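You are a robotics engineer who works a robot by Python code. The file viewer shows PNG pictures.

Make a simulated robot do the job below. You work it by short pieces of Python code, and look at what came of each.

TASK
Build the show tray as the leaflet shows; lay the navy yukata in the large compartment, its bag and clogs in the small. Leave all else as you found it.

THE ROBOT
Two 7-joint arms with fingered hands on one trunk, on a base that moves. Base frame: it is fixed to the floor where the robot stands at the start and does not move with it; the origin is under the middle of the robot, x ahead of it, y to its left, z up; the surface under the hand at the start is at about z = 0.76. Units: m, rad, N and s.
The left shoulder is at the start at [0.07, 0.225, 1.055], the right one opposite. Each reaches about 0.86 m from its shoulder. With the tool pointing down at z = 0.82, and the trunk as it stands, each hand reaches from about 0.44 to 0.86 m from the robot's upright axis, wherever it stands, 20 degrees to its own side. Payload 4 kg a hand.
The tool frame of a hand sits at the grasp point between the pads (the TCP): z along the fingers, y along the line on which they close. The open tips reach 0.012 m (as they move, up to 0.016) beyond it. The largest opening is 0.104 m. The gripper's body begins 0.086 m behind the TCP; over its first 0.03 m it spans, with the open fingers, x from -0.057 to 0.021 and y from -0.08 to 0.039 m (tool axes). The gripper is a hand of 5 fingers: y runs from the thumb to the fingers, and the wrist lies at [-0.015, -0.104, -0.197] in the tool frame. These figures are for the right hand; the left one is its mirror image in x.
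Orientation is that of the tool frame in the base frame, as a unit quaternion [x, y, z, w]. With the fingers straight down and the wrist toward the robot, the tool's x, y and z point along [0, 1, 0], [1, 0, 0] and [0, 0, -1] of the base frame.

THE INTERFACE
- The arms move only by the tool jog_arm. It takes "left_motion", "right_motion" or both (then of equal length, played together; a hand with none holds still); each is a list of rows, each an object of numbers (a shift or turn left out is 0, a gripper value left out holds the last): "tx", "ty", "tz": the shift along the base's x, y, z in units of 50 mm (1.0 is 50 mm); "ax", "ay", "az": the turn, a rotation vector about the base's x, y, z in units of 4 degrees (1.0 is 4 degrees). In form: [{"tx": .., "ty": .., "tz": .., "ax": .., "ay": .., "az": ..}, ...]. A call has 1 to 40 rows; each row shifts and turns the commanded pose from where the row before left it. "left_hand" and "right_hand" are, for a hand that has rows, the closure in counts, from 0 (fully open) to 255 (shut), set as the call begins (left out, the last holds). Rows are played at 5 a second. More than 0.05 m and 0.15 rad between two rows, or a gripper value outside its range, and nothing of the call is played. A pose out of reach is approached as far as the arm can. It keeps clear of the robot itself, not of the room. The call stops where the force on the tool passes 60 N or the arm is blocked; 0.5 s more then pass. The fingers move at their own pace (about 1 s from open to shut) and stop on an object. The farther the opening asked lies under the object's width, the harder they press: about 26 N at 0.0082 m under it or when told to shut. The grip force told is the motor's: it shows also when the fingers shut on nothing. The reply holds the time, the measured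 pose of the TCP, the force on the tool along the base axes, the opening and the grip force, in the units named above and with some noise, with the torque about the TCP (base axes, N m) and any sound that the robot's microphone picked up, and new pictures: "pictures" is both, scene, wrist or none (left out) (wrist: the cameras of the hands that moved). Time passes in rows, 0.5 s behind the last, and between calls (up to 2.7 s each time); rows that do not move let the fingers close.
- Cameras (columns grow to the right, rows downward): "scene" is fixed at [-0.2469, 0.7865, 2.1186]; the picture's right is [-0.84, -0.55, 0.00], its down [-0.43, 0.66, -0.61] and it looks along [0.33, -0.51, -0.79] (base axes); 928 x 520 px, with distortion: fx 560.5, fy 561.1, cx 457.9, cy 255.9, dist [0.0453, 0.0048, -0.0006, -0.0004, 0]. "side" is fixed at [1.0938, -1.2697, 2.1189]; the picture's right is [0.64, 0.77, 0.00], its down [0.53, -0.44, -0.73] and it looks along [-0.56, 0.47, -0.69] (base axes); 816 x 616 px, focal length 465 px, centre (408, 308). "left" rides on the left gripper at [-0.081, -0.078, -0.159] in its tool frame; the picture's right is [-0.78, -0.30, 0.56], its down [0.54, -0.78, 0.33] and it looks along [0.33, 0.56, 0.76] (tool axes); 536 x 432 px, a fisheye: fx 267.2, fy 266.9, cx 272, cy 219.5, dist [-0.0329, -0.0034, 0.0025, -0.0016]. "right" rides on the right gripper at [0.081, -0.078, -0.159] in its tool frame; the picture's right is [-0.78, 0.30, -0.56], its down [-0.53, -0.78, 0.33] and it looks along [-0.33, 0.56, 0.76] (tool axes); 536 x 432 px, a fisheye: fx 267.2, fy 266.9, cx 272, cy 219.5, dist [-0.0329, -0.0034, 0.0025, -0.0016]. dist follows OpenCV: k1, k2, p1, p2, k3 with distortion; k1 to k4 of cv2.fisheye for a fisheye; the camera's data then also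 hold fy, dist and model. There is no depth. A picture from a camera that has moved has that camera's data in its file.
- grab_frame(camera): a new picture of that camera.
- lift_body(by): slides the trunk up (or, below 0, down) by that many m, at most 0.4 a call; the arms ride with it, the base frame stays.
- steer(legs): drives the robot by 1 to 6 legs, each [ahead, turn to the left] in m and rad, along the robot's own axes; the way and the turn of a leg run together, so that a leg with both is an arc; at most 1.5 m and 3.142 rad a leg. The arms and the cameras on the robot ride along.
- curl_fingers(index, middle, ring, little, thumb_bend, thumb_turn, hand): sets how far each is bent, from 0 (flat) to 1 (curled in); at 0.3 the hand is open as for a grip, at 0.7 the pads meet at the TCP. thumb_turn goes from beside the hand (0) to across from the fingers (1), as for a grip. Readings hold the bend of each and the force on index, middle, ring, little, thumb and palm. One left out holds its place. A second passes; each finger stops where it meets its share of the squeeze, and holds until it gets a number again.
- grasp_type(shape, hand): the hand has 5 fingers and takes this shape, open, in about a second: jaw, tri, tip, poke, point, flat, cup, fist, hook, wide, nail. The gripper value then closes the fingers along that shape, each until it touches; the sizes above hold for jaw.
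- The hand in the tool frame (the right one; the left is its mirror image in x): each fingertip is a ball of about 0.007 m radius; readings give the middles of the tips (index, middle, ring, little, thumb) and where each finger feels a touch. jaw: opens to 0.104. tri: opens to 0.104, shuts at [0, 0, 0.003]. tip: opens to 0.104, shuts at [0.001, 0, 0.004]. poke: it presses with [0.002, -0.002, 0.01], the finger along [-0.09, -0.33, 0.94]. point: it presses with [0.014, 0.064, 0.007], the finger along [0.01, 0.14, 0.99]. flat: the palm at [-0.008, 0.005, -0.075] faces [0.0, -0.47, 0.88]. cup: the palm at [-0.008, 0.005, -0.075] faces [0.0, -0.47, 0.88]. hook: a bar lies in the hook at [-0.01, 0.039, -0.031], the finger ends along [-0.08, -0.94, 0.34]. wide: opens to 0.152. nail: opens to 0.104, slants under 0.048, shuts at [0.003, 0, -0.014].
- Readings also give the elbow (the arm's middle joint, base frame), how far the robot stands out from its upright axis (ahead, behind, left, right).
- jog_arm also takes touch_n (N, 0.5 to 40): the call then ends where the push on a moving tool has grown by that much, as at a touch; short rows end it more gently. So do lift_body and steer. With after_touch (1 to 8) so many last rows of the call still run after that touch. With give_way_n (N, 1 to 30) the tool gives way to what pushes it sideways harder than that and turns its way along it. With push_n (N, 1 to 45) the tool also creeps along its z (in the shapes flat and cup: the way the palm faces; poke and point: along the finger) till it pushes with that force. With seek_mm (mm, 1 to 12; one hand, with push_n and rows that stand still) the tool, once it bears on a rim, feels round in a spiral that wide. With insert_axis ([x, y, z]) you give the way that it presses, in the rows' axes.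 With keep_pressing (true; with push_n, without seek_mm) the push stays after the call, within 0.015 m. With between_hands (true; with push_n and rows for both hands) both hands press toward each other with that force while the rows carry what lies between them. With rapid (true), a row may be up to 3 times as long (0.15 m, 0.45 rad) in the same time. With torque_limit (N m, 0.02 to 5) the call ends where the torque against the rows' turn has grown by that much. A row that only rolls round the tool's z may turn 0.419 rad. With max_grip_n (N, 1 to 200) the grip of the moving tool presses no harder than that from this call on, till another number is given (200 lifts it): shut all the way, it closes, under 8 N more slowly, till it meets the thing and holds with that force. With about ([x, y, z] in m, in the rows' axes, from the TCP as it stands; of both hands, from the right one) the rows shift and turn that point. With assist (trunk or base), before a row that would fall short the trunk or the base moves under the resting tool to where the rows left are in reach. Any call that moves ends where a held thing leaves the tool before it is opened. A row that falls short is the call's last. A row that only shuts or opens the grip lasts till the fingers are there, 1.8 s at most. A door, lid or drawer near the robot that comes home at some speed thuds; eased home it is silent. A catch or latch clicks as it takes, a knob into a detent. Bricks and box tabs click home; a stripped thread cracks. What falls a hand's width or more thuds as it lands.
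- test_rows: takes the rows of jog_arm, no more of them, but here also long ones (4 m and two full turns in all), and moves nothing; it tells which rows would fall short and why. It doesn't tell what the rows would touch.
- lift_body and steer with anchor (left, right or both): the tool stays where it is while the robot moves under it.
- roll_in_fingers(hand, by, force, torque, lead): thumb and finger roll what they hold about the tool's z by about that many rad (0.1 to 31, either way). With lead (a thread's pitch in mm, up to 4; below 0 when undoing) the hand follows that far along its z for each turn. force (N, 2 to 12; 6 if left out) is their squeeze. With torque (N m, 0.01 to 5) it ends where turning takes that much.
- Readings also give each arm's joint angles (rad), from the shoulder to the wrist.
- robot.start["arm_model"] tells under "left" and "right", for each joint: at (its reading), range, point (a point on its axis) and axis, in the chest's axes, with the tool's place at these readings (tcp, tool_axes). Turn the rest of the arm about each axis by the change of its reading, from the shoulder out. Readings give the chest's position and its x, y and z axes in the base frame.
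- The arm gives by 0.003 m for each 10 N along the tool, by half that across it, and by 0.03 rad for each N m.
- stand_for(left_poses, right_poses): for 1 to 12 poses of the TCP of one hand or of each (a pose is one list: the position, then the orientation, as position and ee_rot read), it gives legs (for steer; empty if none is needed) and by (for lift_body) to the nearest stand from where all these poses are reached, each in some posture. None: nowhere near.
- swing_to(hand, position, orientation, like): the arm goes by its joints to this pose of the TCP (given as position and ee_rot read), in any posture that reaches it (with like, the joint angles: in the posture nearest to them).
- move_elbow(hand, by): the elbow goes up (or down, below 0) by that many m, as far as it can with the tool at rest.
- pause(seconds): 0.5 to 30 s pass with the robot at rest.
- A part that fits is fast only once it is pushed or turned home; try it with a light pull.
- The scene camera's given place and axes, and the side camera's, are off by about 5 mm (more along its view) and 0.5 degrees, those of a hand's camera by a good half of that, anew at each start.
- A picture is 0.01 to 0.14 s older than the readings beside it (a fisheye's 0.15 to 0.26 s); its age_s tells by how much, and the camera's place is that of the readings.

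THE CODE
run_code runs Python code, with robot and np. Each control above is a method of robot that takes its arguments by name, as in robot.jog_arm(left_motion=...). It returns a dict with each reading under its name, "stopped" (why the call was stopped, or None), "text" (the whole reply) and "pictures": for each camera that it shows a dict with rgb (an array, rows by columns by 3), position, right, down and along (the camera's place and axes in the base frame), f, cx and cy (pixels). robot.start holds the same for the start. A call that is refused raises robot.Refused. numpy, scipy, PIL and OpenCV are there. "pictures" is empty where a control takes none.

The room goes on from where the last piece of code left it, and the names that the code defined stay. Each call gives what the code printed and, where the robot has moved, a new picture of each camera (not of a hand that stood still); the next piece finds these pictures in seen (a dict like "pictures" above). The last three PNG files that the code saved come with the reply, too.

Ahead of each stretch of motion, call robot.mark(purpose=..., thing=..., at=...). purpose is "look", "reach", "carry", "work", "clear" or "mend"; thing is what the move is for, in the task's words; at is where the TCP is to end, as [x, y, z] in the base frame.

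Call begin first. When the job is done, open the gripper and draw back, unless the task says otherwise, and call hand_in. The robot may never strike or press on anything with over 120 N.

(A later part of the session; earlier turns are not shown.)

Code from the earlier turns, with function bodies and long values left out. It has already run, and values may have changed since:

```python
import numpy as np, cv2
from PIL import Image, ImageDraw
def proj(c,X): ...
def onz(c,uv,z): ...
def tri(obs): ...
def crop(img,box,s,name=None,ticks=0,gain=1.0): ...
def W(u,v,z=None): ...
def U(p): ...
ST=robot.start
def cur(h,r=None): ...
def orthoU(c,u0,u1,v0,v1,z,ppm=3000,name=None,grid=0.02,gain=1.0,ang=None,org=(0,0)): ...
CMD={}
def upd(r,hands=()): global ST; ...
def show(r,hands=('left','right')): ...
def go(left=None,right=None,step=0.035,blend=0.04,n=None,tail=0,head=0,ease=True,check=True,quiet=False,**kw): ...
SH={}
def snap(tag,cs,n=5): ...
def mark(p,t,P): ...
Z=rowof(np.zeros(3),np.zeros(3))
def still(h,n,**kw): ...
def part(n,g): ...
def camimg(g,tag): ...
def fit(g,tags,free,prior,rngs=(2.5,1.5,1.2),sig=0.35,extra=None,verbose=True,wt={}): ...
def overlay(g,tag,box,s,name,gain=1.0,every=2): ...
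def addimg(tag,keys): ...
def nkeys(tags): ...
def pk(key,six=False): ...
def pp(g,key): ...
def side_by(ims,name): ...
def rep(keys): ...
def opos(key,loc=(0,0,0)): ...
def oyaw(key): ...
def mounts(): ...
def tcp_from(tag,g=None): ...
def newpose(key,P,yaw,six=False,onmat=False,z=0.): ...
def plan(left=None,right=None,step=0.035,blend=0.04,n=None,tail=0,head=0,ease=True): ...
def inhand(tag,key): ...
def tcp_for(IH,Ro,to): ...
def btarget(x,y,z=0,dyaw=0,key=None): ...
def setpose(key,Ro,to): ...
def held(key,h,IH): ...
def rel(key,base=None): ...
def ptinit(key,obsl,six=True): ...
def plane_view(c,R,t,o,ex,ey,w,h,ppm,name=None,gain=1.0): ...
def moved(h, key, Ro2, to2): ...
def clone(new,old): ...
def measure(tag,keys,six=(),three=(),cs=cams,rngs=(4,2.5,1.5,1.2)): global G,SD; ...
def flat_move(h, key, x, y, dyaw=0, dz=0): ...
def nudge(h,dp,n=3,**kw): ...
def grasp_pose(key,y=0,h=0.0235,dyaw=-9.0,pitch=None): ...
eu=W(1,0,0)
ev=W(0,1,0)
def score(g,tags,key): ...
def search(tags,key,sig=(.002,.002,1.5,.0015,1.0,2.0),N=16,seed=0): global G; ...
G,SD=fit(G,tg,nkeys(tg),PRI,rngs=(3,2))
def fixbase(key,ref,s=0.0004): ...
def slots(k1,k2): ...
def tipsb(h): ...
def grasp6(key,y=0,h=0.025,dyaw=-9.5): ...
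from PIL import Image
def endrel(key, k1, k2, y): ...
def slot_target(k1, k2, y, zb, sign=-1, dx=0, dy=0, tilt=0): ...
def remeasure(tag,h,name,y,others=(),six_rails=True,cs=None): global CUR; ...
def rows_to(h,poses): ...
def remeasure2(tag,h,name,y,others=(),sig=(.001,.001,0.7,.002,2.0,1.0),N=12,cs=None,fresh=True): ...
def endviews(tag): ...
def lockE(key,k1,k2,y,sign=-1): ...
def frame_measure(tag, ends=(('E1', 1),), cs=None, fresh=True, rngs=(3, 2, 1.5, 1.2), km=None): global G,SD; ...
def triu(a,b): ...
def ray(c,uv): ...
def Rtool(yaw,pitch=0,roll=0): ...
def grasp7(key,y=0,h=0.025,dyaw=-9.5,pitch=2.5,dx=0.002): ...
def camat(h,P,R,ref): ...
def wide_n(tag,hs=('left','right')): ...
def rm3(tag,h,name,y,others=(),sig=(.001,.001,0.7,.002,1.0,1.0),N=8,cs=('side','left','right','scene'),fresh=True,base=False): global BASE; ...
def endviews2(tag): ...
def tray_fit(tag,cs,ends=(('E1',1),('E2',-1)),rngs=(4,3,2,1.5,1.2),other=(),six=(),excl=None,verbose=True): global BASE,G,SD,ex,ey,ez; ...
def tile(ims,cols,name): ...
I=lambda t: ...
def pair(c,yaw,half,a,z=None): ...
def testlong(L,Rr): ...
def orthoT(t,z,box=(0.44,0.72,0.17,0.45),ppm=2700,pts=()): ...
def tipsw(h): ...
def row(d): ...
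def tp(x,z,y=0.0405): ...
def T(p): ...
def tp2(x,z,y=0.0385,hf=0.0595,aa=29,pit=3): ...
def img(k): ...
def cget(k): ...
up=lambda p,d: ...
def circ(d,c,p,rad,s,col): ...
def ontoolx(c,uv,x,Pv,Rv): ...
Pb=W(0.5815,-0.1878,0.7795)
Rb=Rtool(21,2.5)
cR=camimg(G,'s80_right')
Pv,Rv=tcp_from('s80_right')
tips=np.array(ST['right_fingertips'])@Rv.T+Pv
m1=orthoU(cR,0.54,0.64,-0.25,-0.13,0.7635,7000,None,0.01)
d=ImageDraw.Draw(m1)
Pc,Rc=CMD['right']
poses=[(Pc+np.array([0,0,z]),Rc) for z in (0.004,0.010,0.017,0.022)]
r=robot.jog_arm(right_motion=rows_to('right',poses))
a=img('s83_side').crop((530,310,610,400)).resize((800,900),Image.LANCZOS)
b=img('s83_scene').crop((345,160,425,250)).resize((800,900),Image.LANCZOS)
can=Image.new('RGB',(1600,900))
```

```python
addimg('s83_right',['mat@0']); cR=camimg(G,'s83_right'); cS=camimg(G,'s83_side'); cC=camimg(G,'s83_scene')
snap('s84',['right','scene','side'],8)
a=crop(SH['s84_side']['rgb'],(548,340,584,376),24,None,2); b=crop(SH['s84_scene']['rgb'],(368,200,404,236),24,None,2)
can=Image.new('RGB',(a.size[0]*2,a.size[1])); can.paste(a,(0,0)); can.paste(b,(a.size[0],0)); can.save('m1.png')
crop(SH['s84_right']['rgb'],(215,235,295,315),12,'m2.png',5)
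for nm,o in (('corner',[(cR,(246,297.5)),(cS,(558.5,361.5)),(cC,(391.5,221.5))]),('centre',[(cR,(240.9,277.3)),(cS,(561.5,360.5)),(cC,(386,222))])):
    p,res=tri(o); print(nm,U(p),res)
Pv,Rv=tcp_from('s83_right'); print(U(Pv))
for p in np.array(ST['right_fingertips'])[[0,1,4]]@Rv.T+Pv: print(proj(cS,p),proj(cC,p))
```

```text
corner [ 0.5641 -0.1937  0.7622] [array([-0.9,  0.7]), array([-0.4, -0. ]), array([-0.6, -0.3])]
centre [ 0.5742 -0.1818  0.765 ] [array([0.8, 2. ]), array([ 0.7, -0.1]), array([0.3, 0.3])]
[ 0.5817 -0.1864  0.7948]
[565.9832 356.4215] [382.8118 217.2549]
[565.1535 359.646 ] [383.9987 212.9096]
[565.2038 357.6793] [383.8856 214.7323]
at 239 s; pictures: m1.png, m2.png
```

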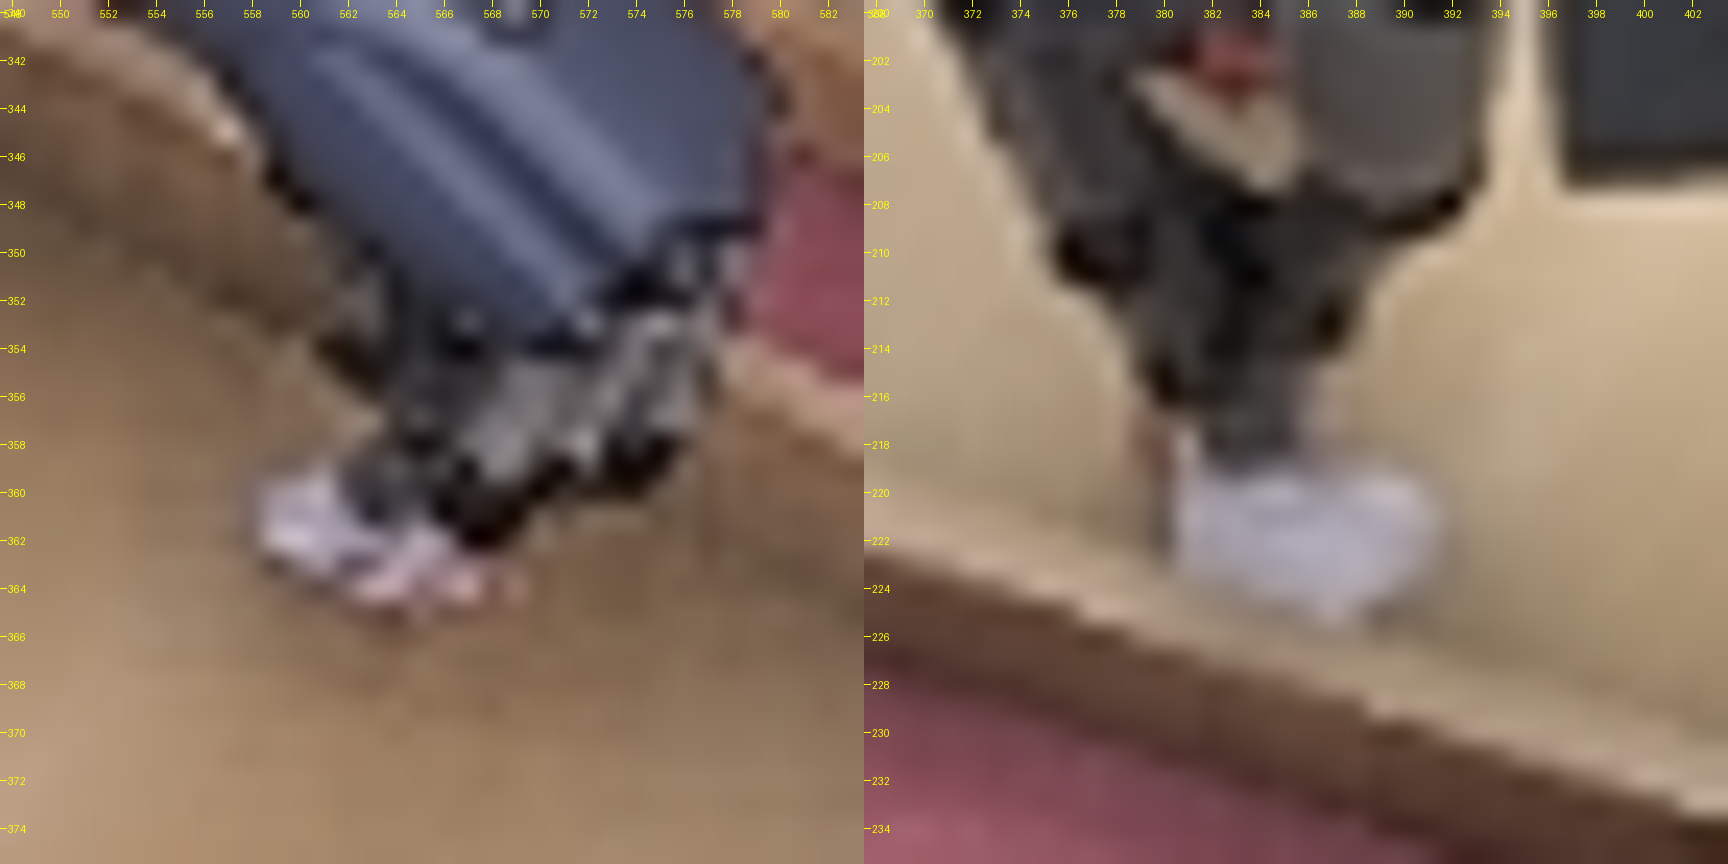

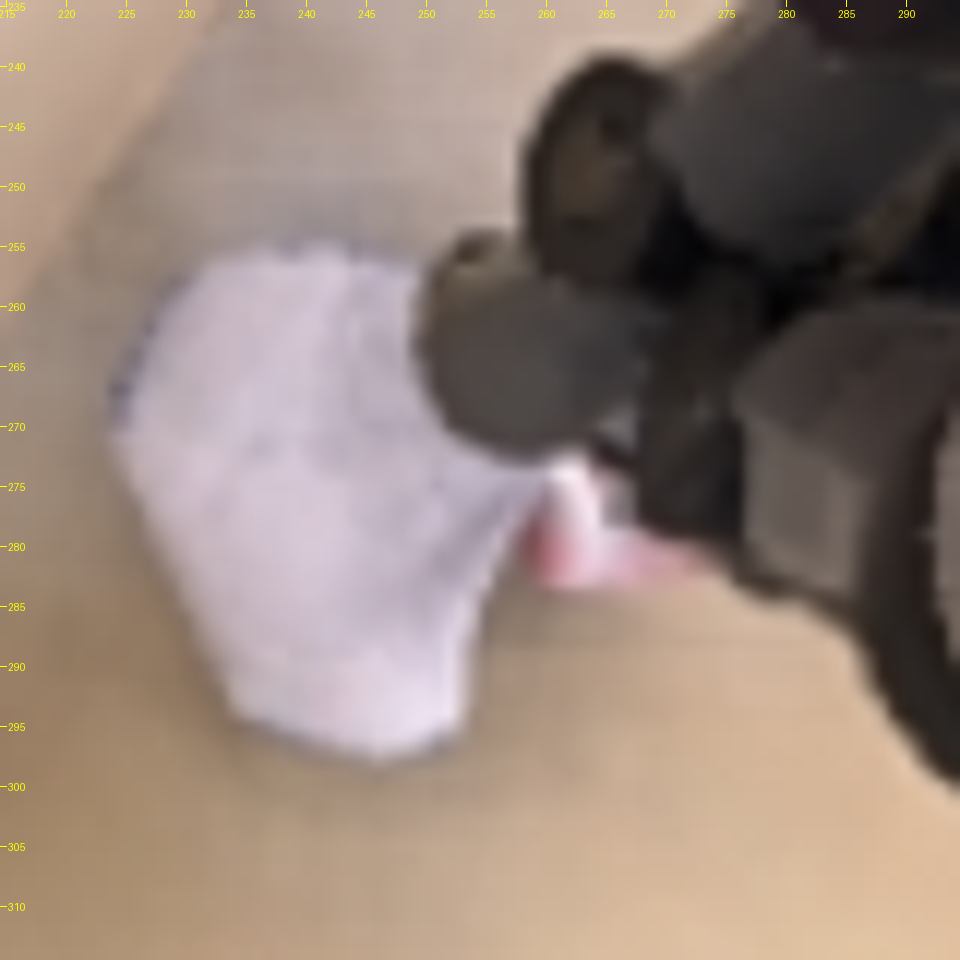

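```python
for z in (0.762,0.768,0.774,0.780):
    print(z,[ (U(onz(cR,px,z))[:2].round(4), np.round(proj(cS,onz(cR,px,z)),1), np.round(proj(cC,onz(cR,px,z)),1)) for px in ((260,282),(271,281))])
ims=[orthoU(c,0.54,0.63,-0.24,-0.15,0.7625,6000,None,0.01) for c in (cR,dict(cS,rgb=SH['s84_side']['rgb']),dict(cC,rgb=SH['s84_scene']['rgb']))]
can=Image.new('RGB',(ims[0].size[0]*3,ims[0].size[1]))
for i,m in enumerate(ims): can.paste(m,(i*m.size[0],0))
can.save('m1.png')
```

```text
0.762 [(array([ 0.5847, -0.1981]), array([562.6, 364.9]), array([385.8, 218.4])), (array([ 0.5925, -0.2067]), array([563.5, 367.3]), array([384.9, 215.9]))]
0.768 [(array([ 0.5814, -0.1956]), array([562.5, 363.1]), array([386.2, 218. ])), (array([ 0.589, -0.204]), array([563.3, 365.4]), array([385.3, 215.6]))]
0.774 [(array([ 0.5781, -0.1931]), array([562.3, 361.2]), array([386.5, 217.6])), (array([ 0.5854, -0.2012]), array([563.2, 363.4]), array([385.7, 215.2]))]
0.78 [(array([ 0.5748, -0.1906]), array([562.2, 359.3]), array([386.9, 217.2])), (array([ 0.5819, -0.1984]), array([563. , 361.5]), array([386.1, 214.9]))]
at 239 s; pictures: m1.png
```

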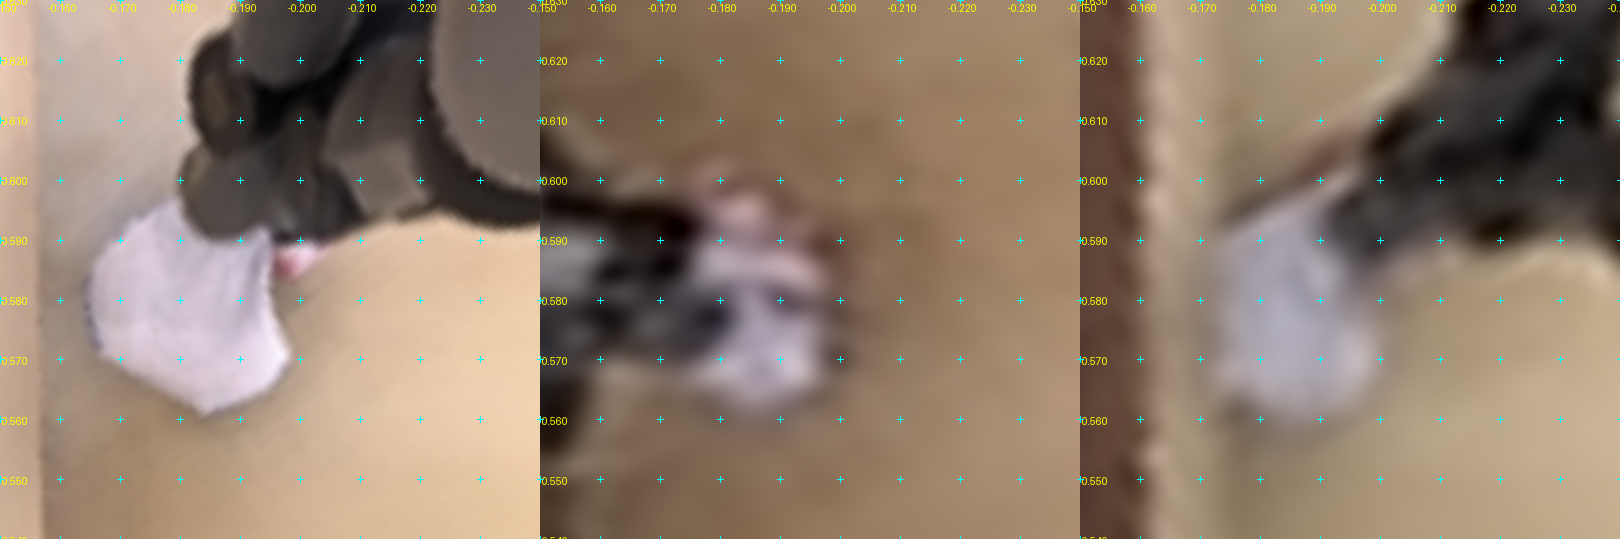

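```python
Pc,Rc=CMD['right']
mark('carry','bag',Pc+np.array([0,0,0.04]))
poses=[(Pc+np.array([0,0,z]),Rc) for z in (0.006,0.016,0.028,0.037,0.04)]
r=robot.jog_arm(right_motion=rows_to('right',poses)); CMD['right']=poses[-1]; upd(r); print(r['stopped']); show(r,['right']); print(r['right_fingertips'])
snap('s85',['right','scene','side'],4)
img('s85_right').crop((170,190,330,350)).resize((880,880),Image.LANCZOS).save('m2.png')
a=img('s85_side').crop((530,310,610,400)).resize((800,900),Image.LANCZOS); b=img('s85_scene').crop((345,160,425,250)).resize((800,900),Image.LANCZOS)
can=Image.new('RGB',(1600,900)); can.paste(a,(0,0)); can.paste(b,(800,0)); can.save('m1.png')
```

```text
None
  > right joints allow a turn about the tool's z of: [1.92, -3.84]
right uvz [ 0.5815 -0.1891  0.8337] yaw 21.04 err mm [ 0.3 -2.2  2.1] rot [-0.38  0.11  0.02] F [ 0.1  0.1 -0.2] M [-0.01  0.02  0.  ] gap 0.0 grip 26.0 [0.0, 0.0, 0.1, 0.0, 0.1, 0.1] elbow [ 0.33 -0.49  1.1 ]
t 240.5 base [0.0459, 0.0006, 0.404] chest z 1.1705
[[0.0112, 0.0007, 0.0026], [-0.0084, -0.0006, 0.0018], [-0.0249, -0.0049, -0.063], [-0.036, -0.0066, -0.0683], [0.0032, 0.0062, -0.0001]]
at 242 s; pictures: scene, right, side, m2.png, m1.png
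```

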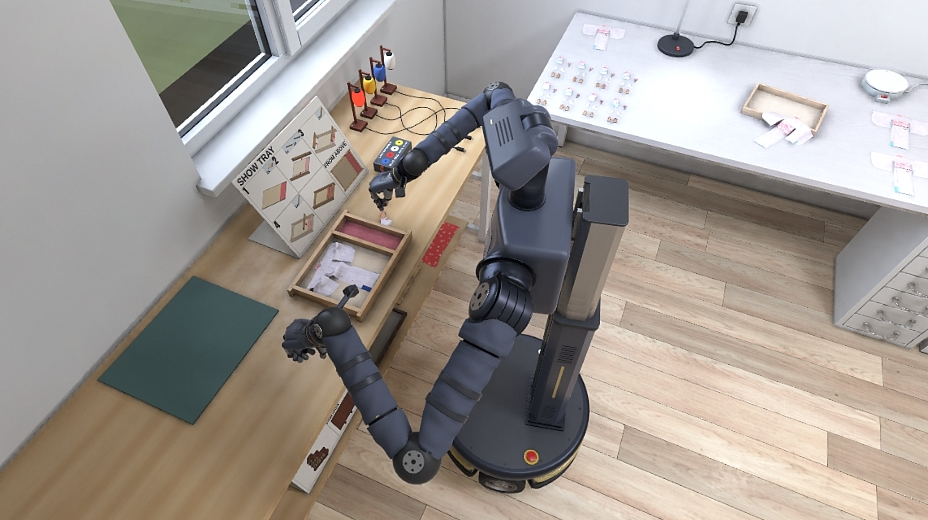

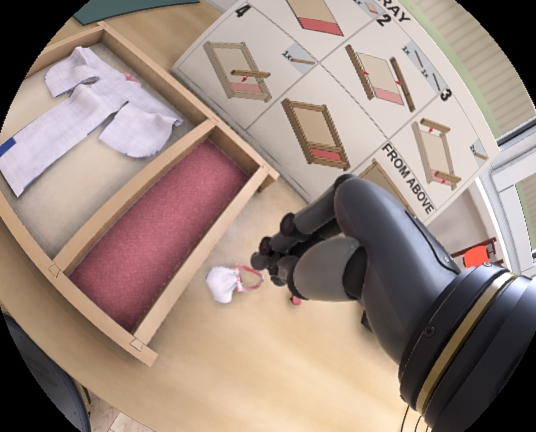

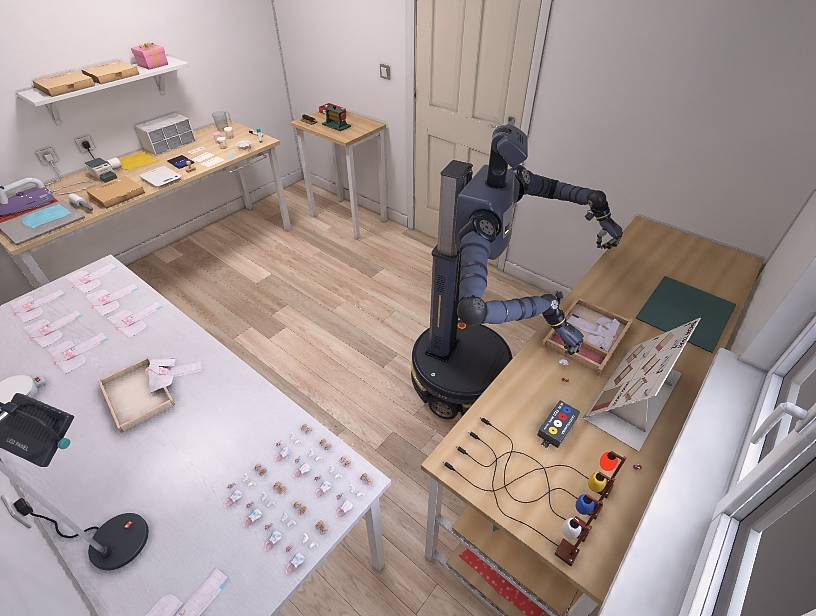

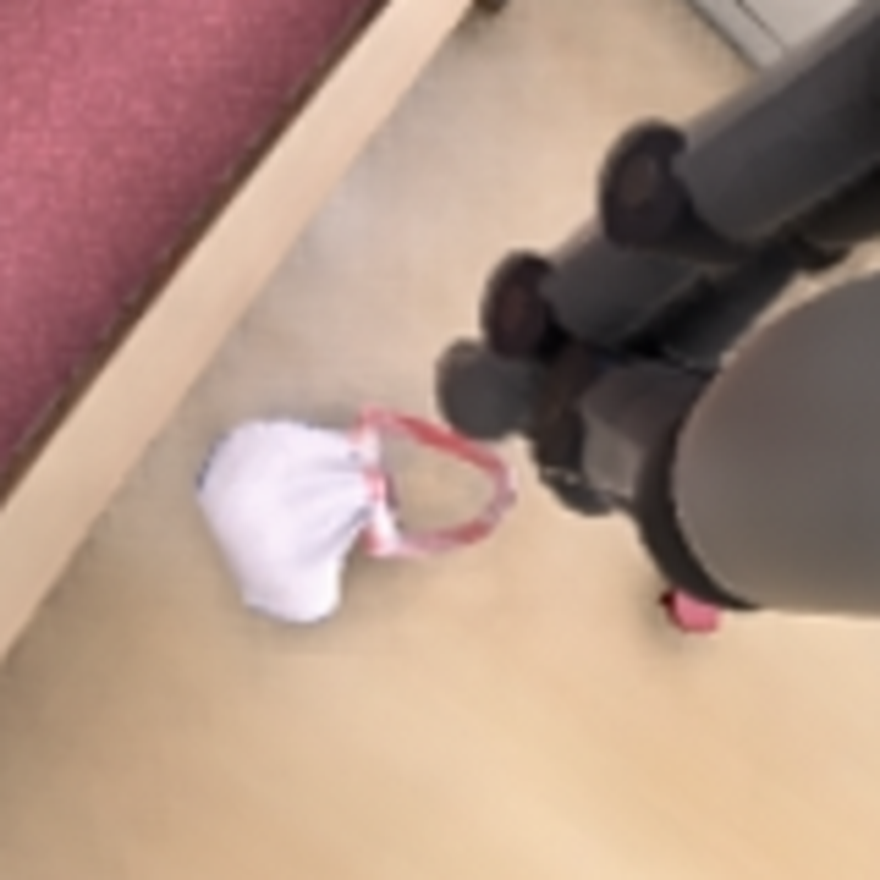

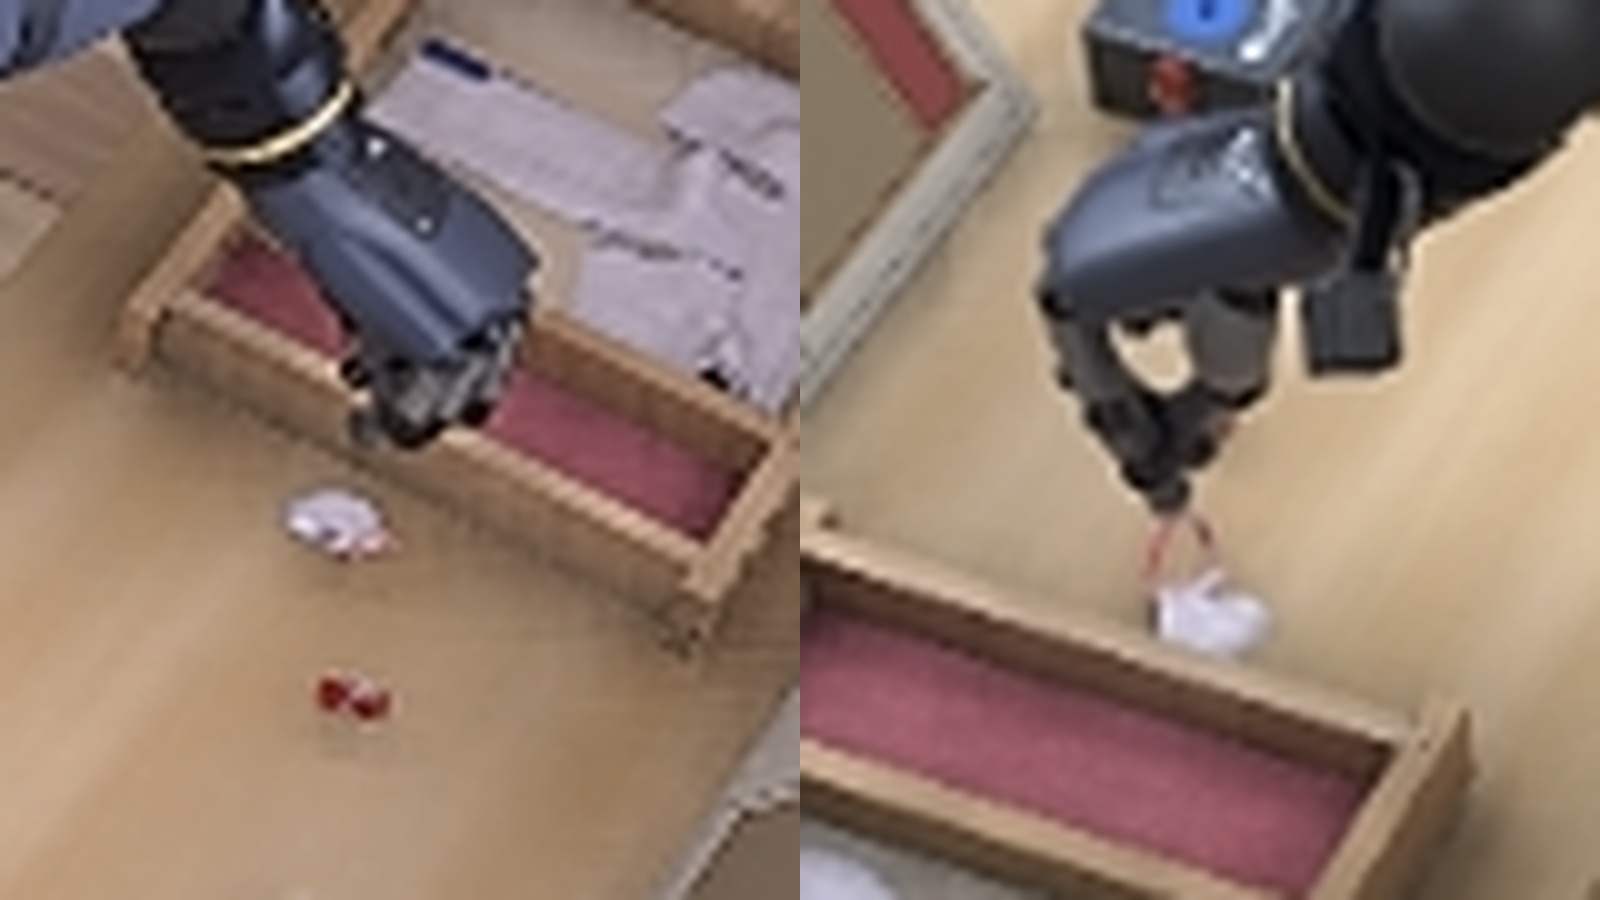

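```python
addimg('s85_right',['mat@0']); cR=camimg(G,'s85_right'); cS=camimg(G,'s85_side'); cC=camimg(G,'s85_scene')
Pv,Rv=tcp_from('s85_right'); print(U(Pv),U(cur('right')[0]),U(CMD['right'][0]))
f=lambda x,y:(170+x/5.5-.5,190+y/5.5-.5); g=lambda x,y:(345+(x-800)/10-.5,160+y/10-.5)
for nm,o in (('tip',[(cR,f(510,490)),(cC,g(1185,510))]),('rootL',[(cR,f(368,415)),(cC,g(1150,585))]),('rootR',[(cR,f(378,548)),(cC,g(1218,570))]),('cornerR',[(cR,f(300,620)),(cC,g(1272,610))])):
    p,res=tri(o); print(nm,U(p),np.round(res,1))
ims=[orthoU(c,0.54,0.63,-0.24,-0.14,0.763,8000,None,0.01) for c in (cR,cC)]
can=Image.new('RGB',(ims[0].size[0]*2,ims[0].size[1]))
for i,m in enumerate(ims): can.paste(m,(i*m.size[0],0))
can.save('m1.png')
a=img('s65_left').crop((230,60,430,260)).resize((800,800),Image.LANCZOS); b=img('s65_right').crop((110,60,310,260)).resize((800,800),Image.LANCZOS)
can=Image.new('RGB',(1600,800)); can.paste(a,(0,0)); can.paste(b,(800,0)); can.save('m2.png')
for t in ('s64','s65','s66'): print(t,SH[t+'_right']['st']['right_fingertips'],SH[t+'_right']['st']['right_position'])
```

```text
[ 0.5821 -0.1871  0.8347] [ 0.5815 -0.1891  0.8337] [ 0.5812 -0.1869  0.8316]
tip [ 0.5951 -0.2038  0.7902] [[-0.5  0.5]
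 [-0.1 -0.1]]
rootL [ 0.5962 -0.1802  0.7776] [[-0.  0.]
 [-0. -0.]]
rootR [ 0.5782 -0.1936  0.7786] [[ 0.3 -0.4]
 [ 0.1  0.1]]
cornerR [ 0.561  -0.192   0.7696] [[-0.5  1.4]
 [-0.4 -0.1]]
s64 [[0.0055, 0.0241, 0.0051], [-0.0106, 0.0235, 0.0042], [-0.0288, 0.0245, -0.0001], [-0.0414, 0.0273, -0.0121], [-0.0004, -0.0244, 0.003]] [0.5631, 0.363, 0.7851]
s65 [[0.0074, 0.005, 0.005], [-0.0108, 0.0037, 0.0047], [-0.0279, 0.0003, -0.0005], [-0.044, 0.0017, -0.0133], [0.0007, -0.0101, 0.004]] [0.5598, 0.3715, 0.773]
s66 [[0.0074, 0.005, 0.005], [-0.0129, 0.0014, 0.0044], [-0.0279, 0.0003, -0.0005], [-0.044, 0.0017, -0.0133], [-0.0002, -0.0056, 0.0038]] [0.4658, 0.342, 0.985]
at 242 s; pictures: m1.png, m2.png
```

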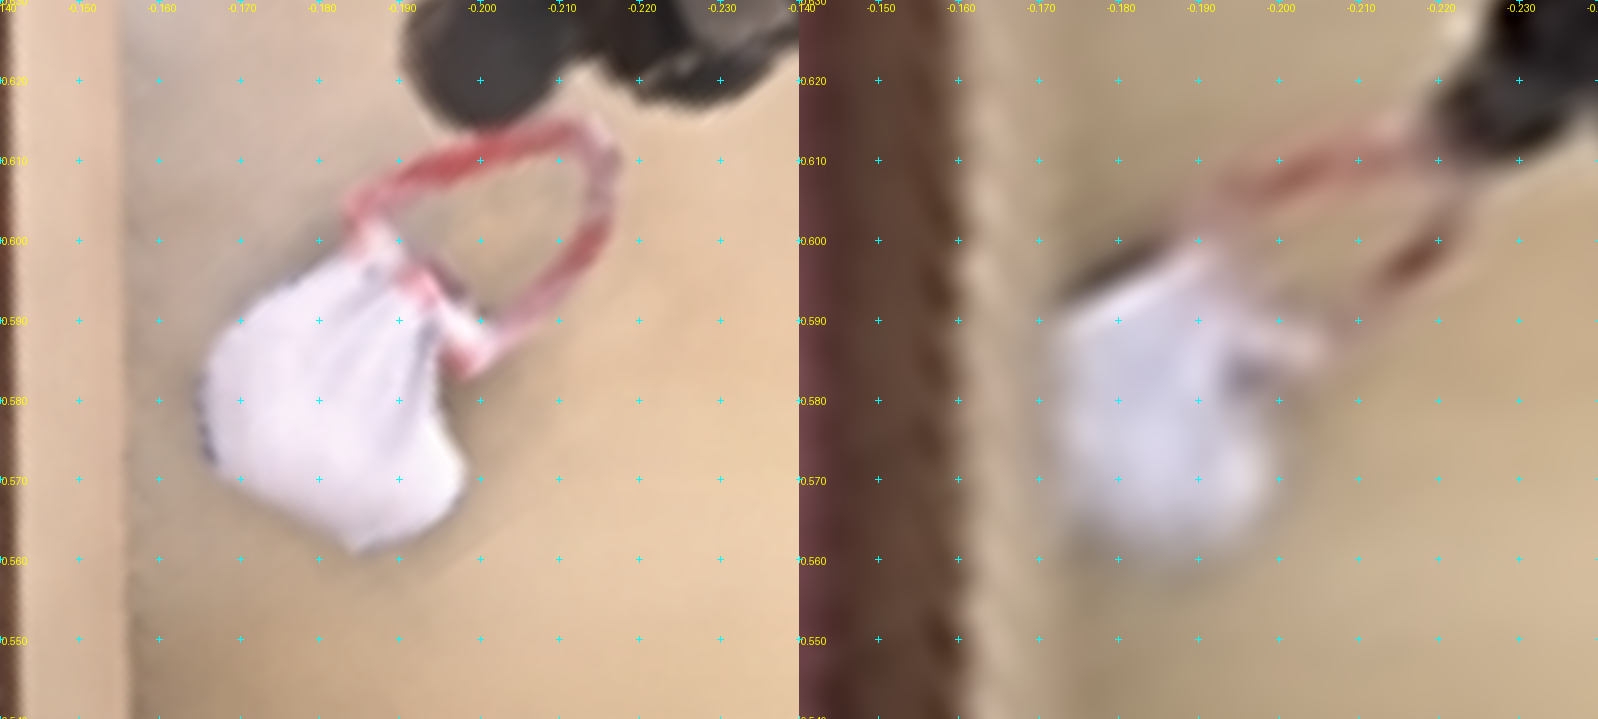

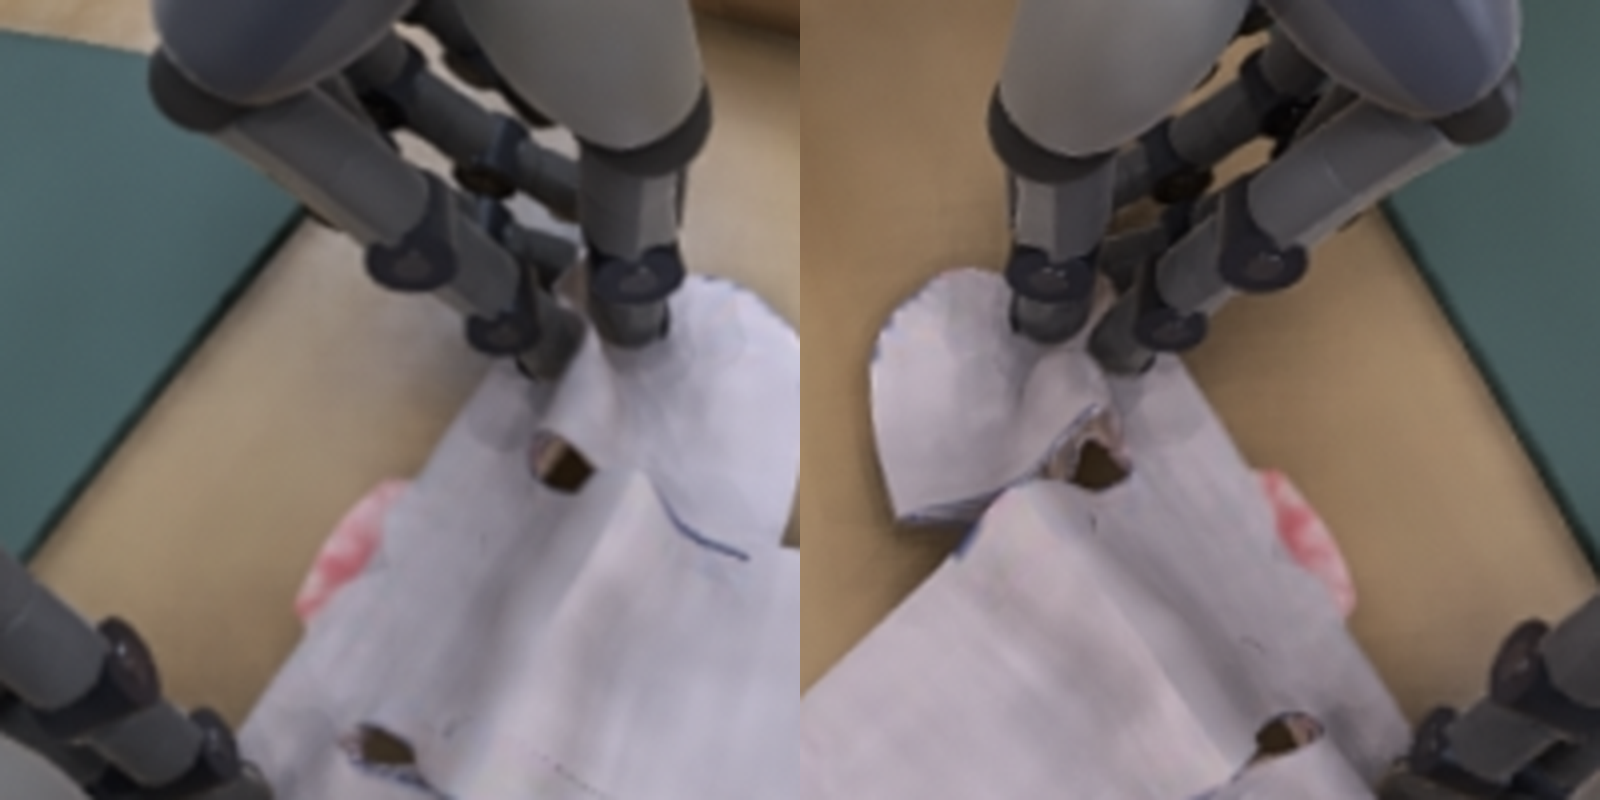

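```python
Pb=W(0.5775,-0.183,0.778); Rb=Rtool(21,3)
mark('mend','bag',Pb-np.array([0,0,0.006]))
r=robot.grasp_type(shape='jaw',hand='right'); upd(r)
r=go(right=[(Pb,Rb)],n=7,right_hand=215)
print(r['right_fingertips'])
snap('s86',['right'],3); addimg('s86_right',['mat@0']); cR=camimg(G,'s86_right'); Pv,Rv=tcp_from('s86_right')
tips=np.array(ST['right_fingertips'])@Rv.T+Pv
print(np.round([U(p) for p in tips],4))
m1=orthoU(cR,0.54,0.63,-0.24,-0.14,0.763,8000,None,0.01); d=ImageDraw.Draw(m1)
for p in tips[[0,1,2,4]]:
    u=U(p); X,Y=(-0.14-u[1])*8000,(0.63-u[0])*8000; d.ellipse([X-56,Y-56,X+56,Y+56],outline=(0,0,255)); d.ellipse([X-3,Y-3,X+3,Y+3],fill=(0,0,255))
m1.save('m1.png'); img('s86_right').crop((190,190,350,350)).resize((880,880),Image.LANCZOS).save('m2.png')
```

```text
> right joints allow a turn about the tool's z of: [2.094, -0.524]
right uvz [ 0.5777 -0.185   0.7808] yaw 21.04 err mm [ 0.2 -2.   2.8] rot [-0.31  0.27  0.02] F [ 0.6 -0.1 -0.8] M [0.   0.   0.03] gap 0.0155 grip 0.1 [0.0, 0.0, 0.1, 0.1, 0.0, 0.1] elbow [ 0.33 -0.48  1.08]
t 244.4 base [0.0459, 0.0006, 0.404] chest z 1.1705
[[0.0061, 0.0152, 0.0038], [-0.0106, 0.015, 0.0042], [-0.028, 0.0147, 0.0012], [-0.0439, 0.0169, -0.0121], [0.0005, -0.0166, 0.0031]]
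[[ 0.5899 -0.1743  0.7792]
 [ 0.5929 -0.1907  0.7788]
 [ 0.5957 -0.2079  0.7819]
 [ 0.6002 -0.2231  0.7953]
 [ 0.5598 -0.1857  0.7783]]
at 244 s; pictures: scene, right, side, m1.png, m2.png
```

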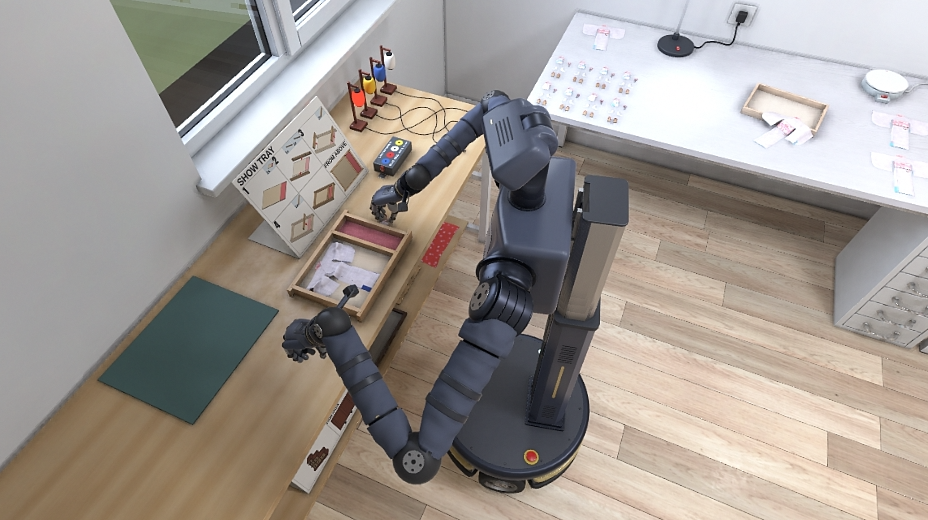

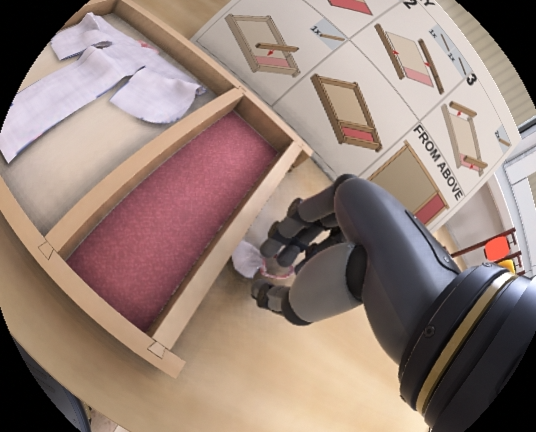

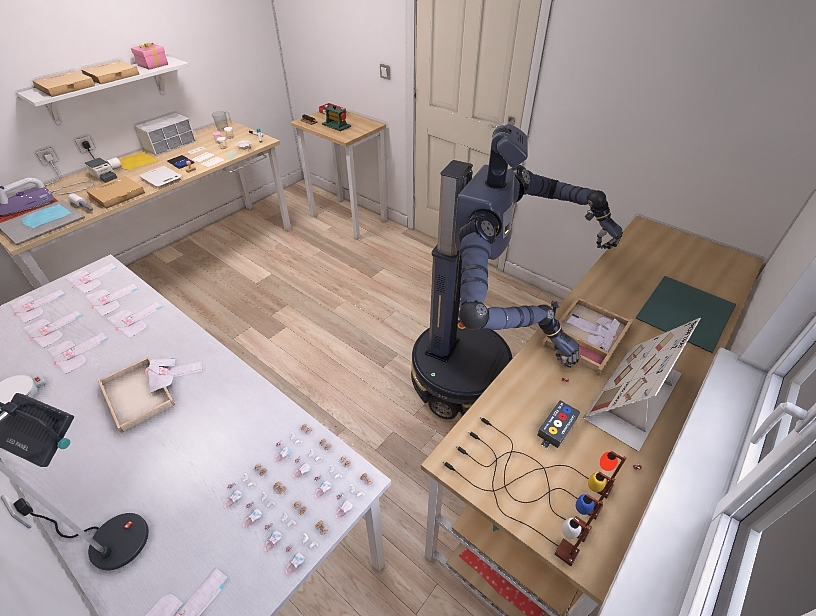

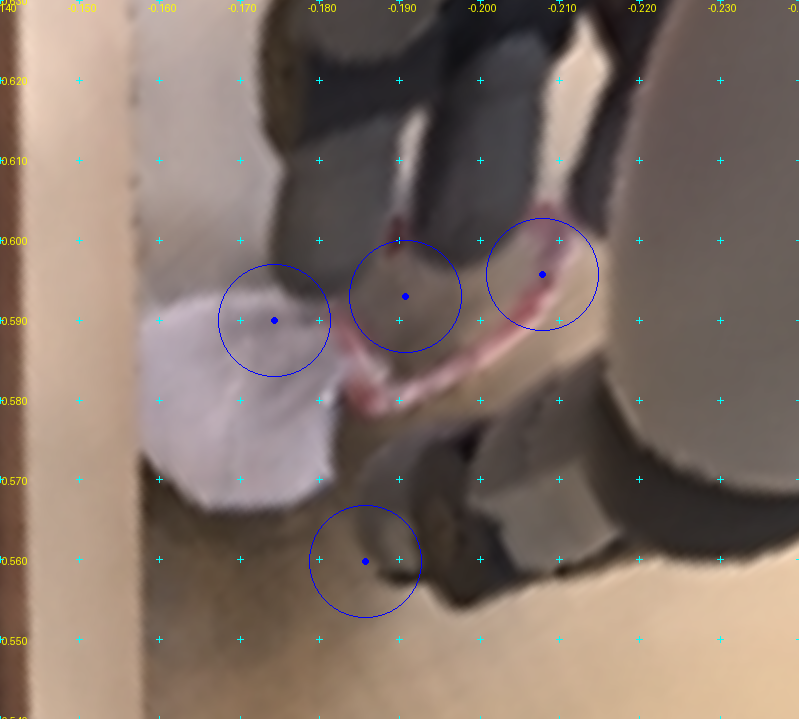

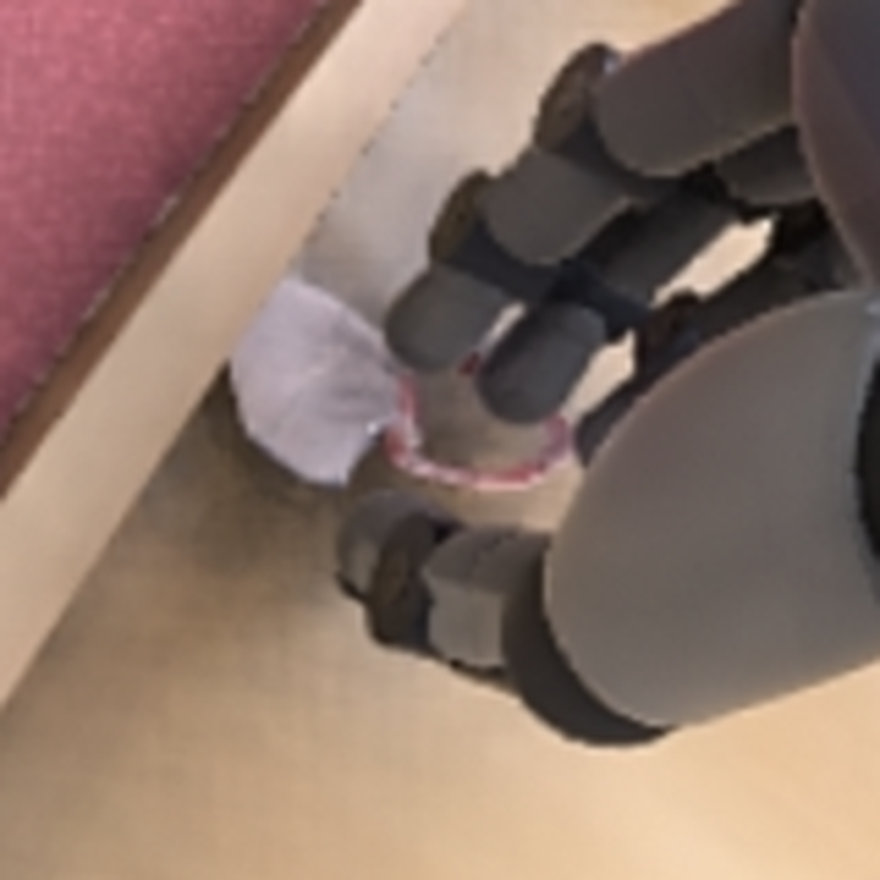

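```python
Pc,Rc=CMD['right']
P2=Pc+eu*0.0042+ev*0.0095
poses=[(Pc+(P2-Pc)*0.2+np.array([0,0,0.004]),Rtool(16,3)),(Pc+(P2-Pc)*0.7+np.array([0,0,0.005]),Rtool(10,3)),(P2+np.array([0,0,0.002]),Rtool(6,3)),(P2+np.array([0,0,-0.002]),Rtool(6,3))]
mark('mend','bag',P2-np.array([0,0,0.006]))
r=robot.jog_arm(right_motion=rows_to('right',poses)); CMD['right']=poses[-1]; upd(r); print(r['stopped']); show(r,['right'])
def lookbag(tag,z=0.763,box=(0.54,0.63,-0.24,-0.14),ids=(0,1,2,4),ppm=8000,n=3,cams=('right',)):
    snap(tag,list(cams),n); addimg(tag+'_right',['mat@0']); c=camimg(G,tag+'_right'); Pv,Rv=tcp_from(tag+'_right')
    tips=np.array(ST['right_fingertips'])@Rv.T+Pv
    print('tcp vis',U(Pv).round(4),'cmd',U(CMD['right'][0]).round(4)); print(np.round([U(p) for p in tips],4))
    m1=orthoU(c,*box,z,ppm,None,0.01); d=ImageDraw.Draw(m1); rr=0.007*ppm
    for p in tips[list(ids)]:
        u=U(p); X,Y=(box[3]-u[1])*ppm,(box[1]-u[0])*ppm; d.ellipse([X-rr,Y-rr,X+rr,Y+rr],outline=(0,0,255)); d.ellipse([X-3,Y-3,X+3,Y+3],fill=(0,0,255))
    m2=img(tag+'_right').crop((185,185,355,355)).resize((m1.size[1],m1.size[1]),Image.LANCZOS)
    can=Image.new('RGB',(m1.size[0]+m2.size[0],m1.size[1])); can.paste(m1,(0,0)); can.paste(m2,(m1.size[0],0)); can.save('m1.png')
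    return c,Pv,Rv
cR,Pv,Rv=lookbag('s87')
```

```text
None
  > right joints allow a turn about the tool's z of: [1.745, -0.873]
right uvz [ 0.5808 -0.1752  0.7776] yaw 6.01 err mm [-0.9 -1.7  1.6] rot [-0.31  0.12 -0.01] F [ 1.  -0.3  0. ] M [ 0.    0.02 -0.01] gap 0.0148 grip 0.0 [0.1, 0.0, 0.0, 0.0, 0.0, 0.0] elbow [ 0.35 -0.46  1.06]
t 245.6 base [0.0459, 0.0006, 0.404] chest z 1.1709
tcp vis [ 0.5827 -0.1747  0.7789] cmd [ 0.5817 -0.1735  0.776 ]
[[ 0.5985 -0.1698  0.7758]
 [ 0.597  -0.1864  0.7755]
 [ 0.597  -0.2041  0.7788]
 [ 0.5975 -0.2181  0.792 ]
 [ 0.5663 -0.173   0.7749]]
at 246 s; pictures: scene, right, side, m1.png
```

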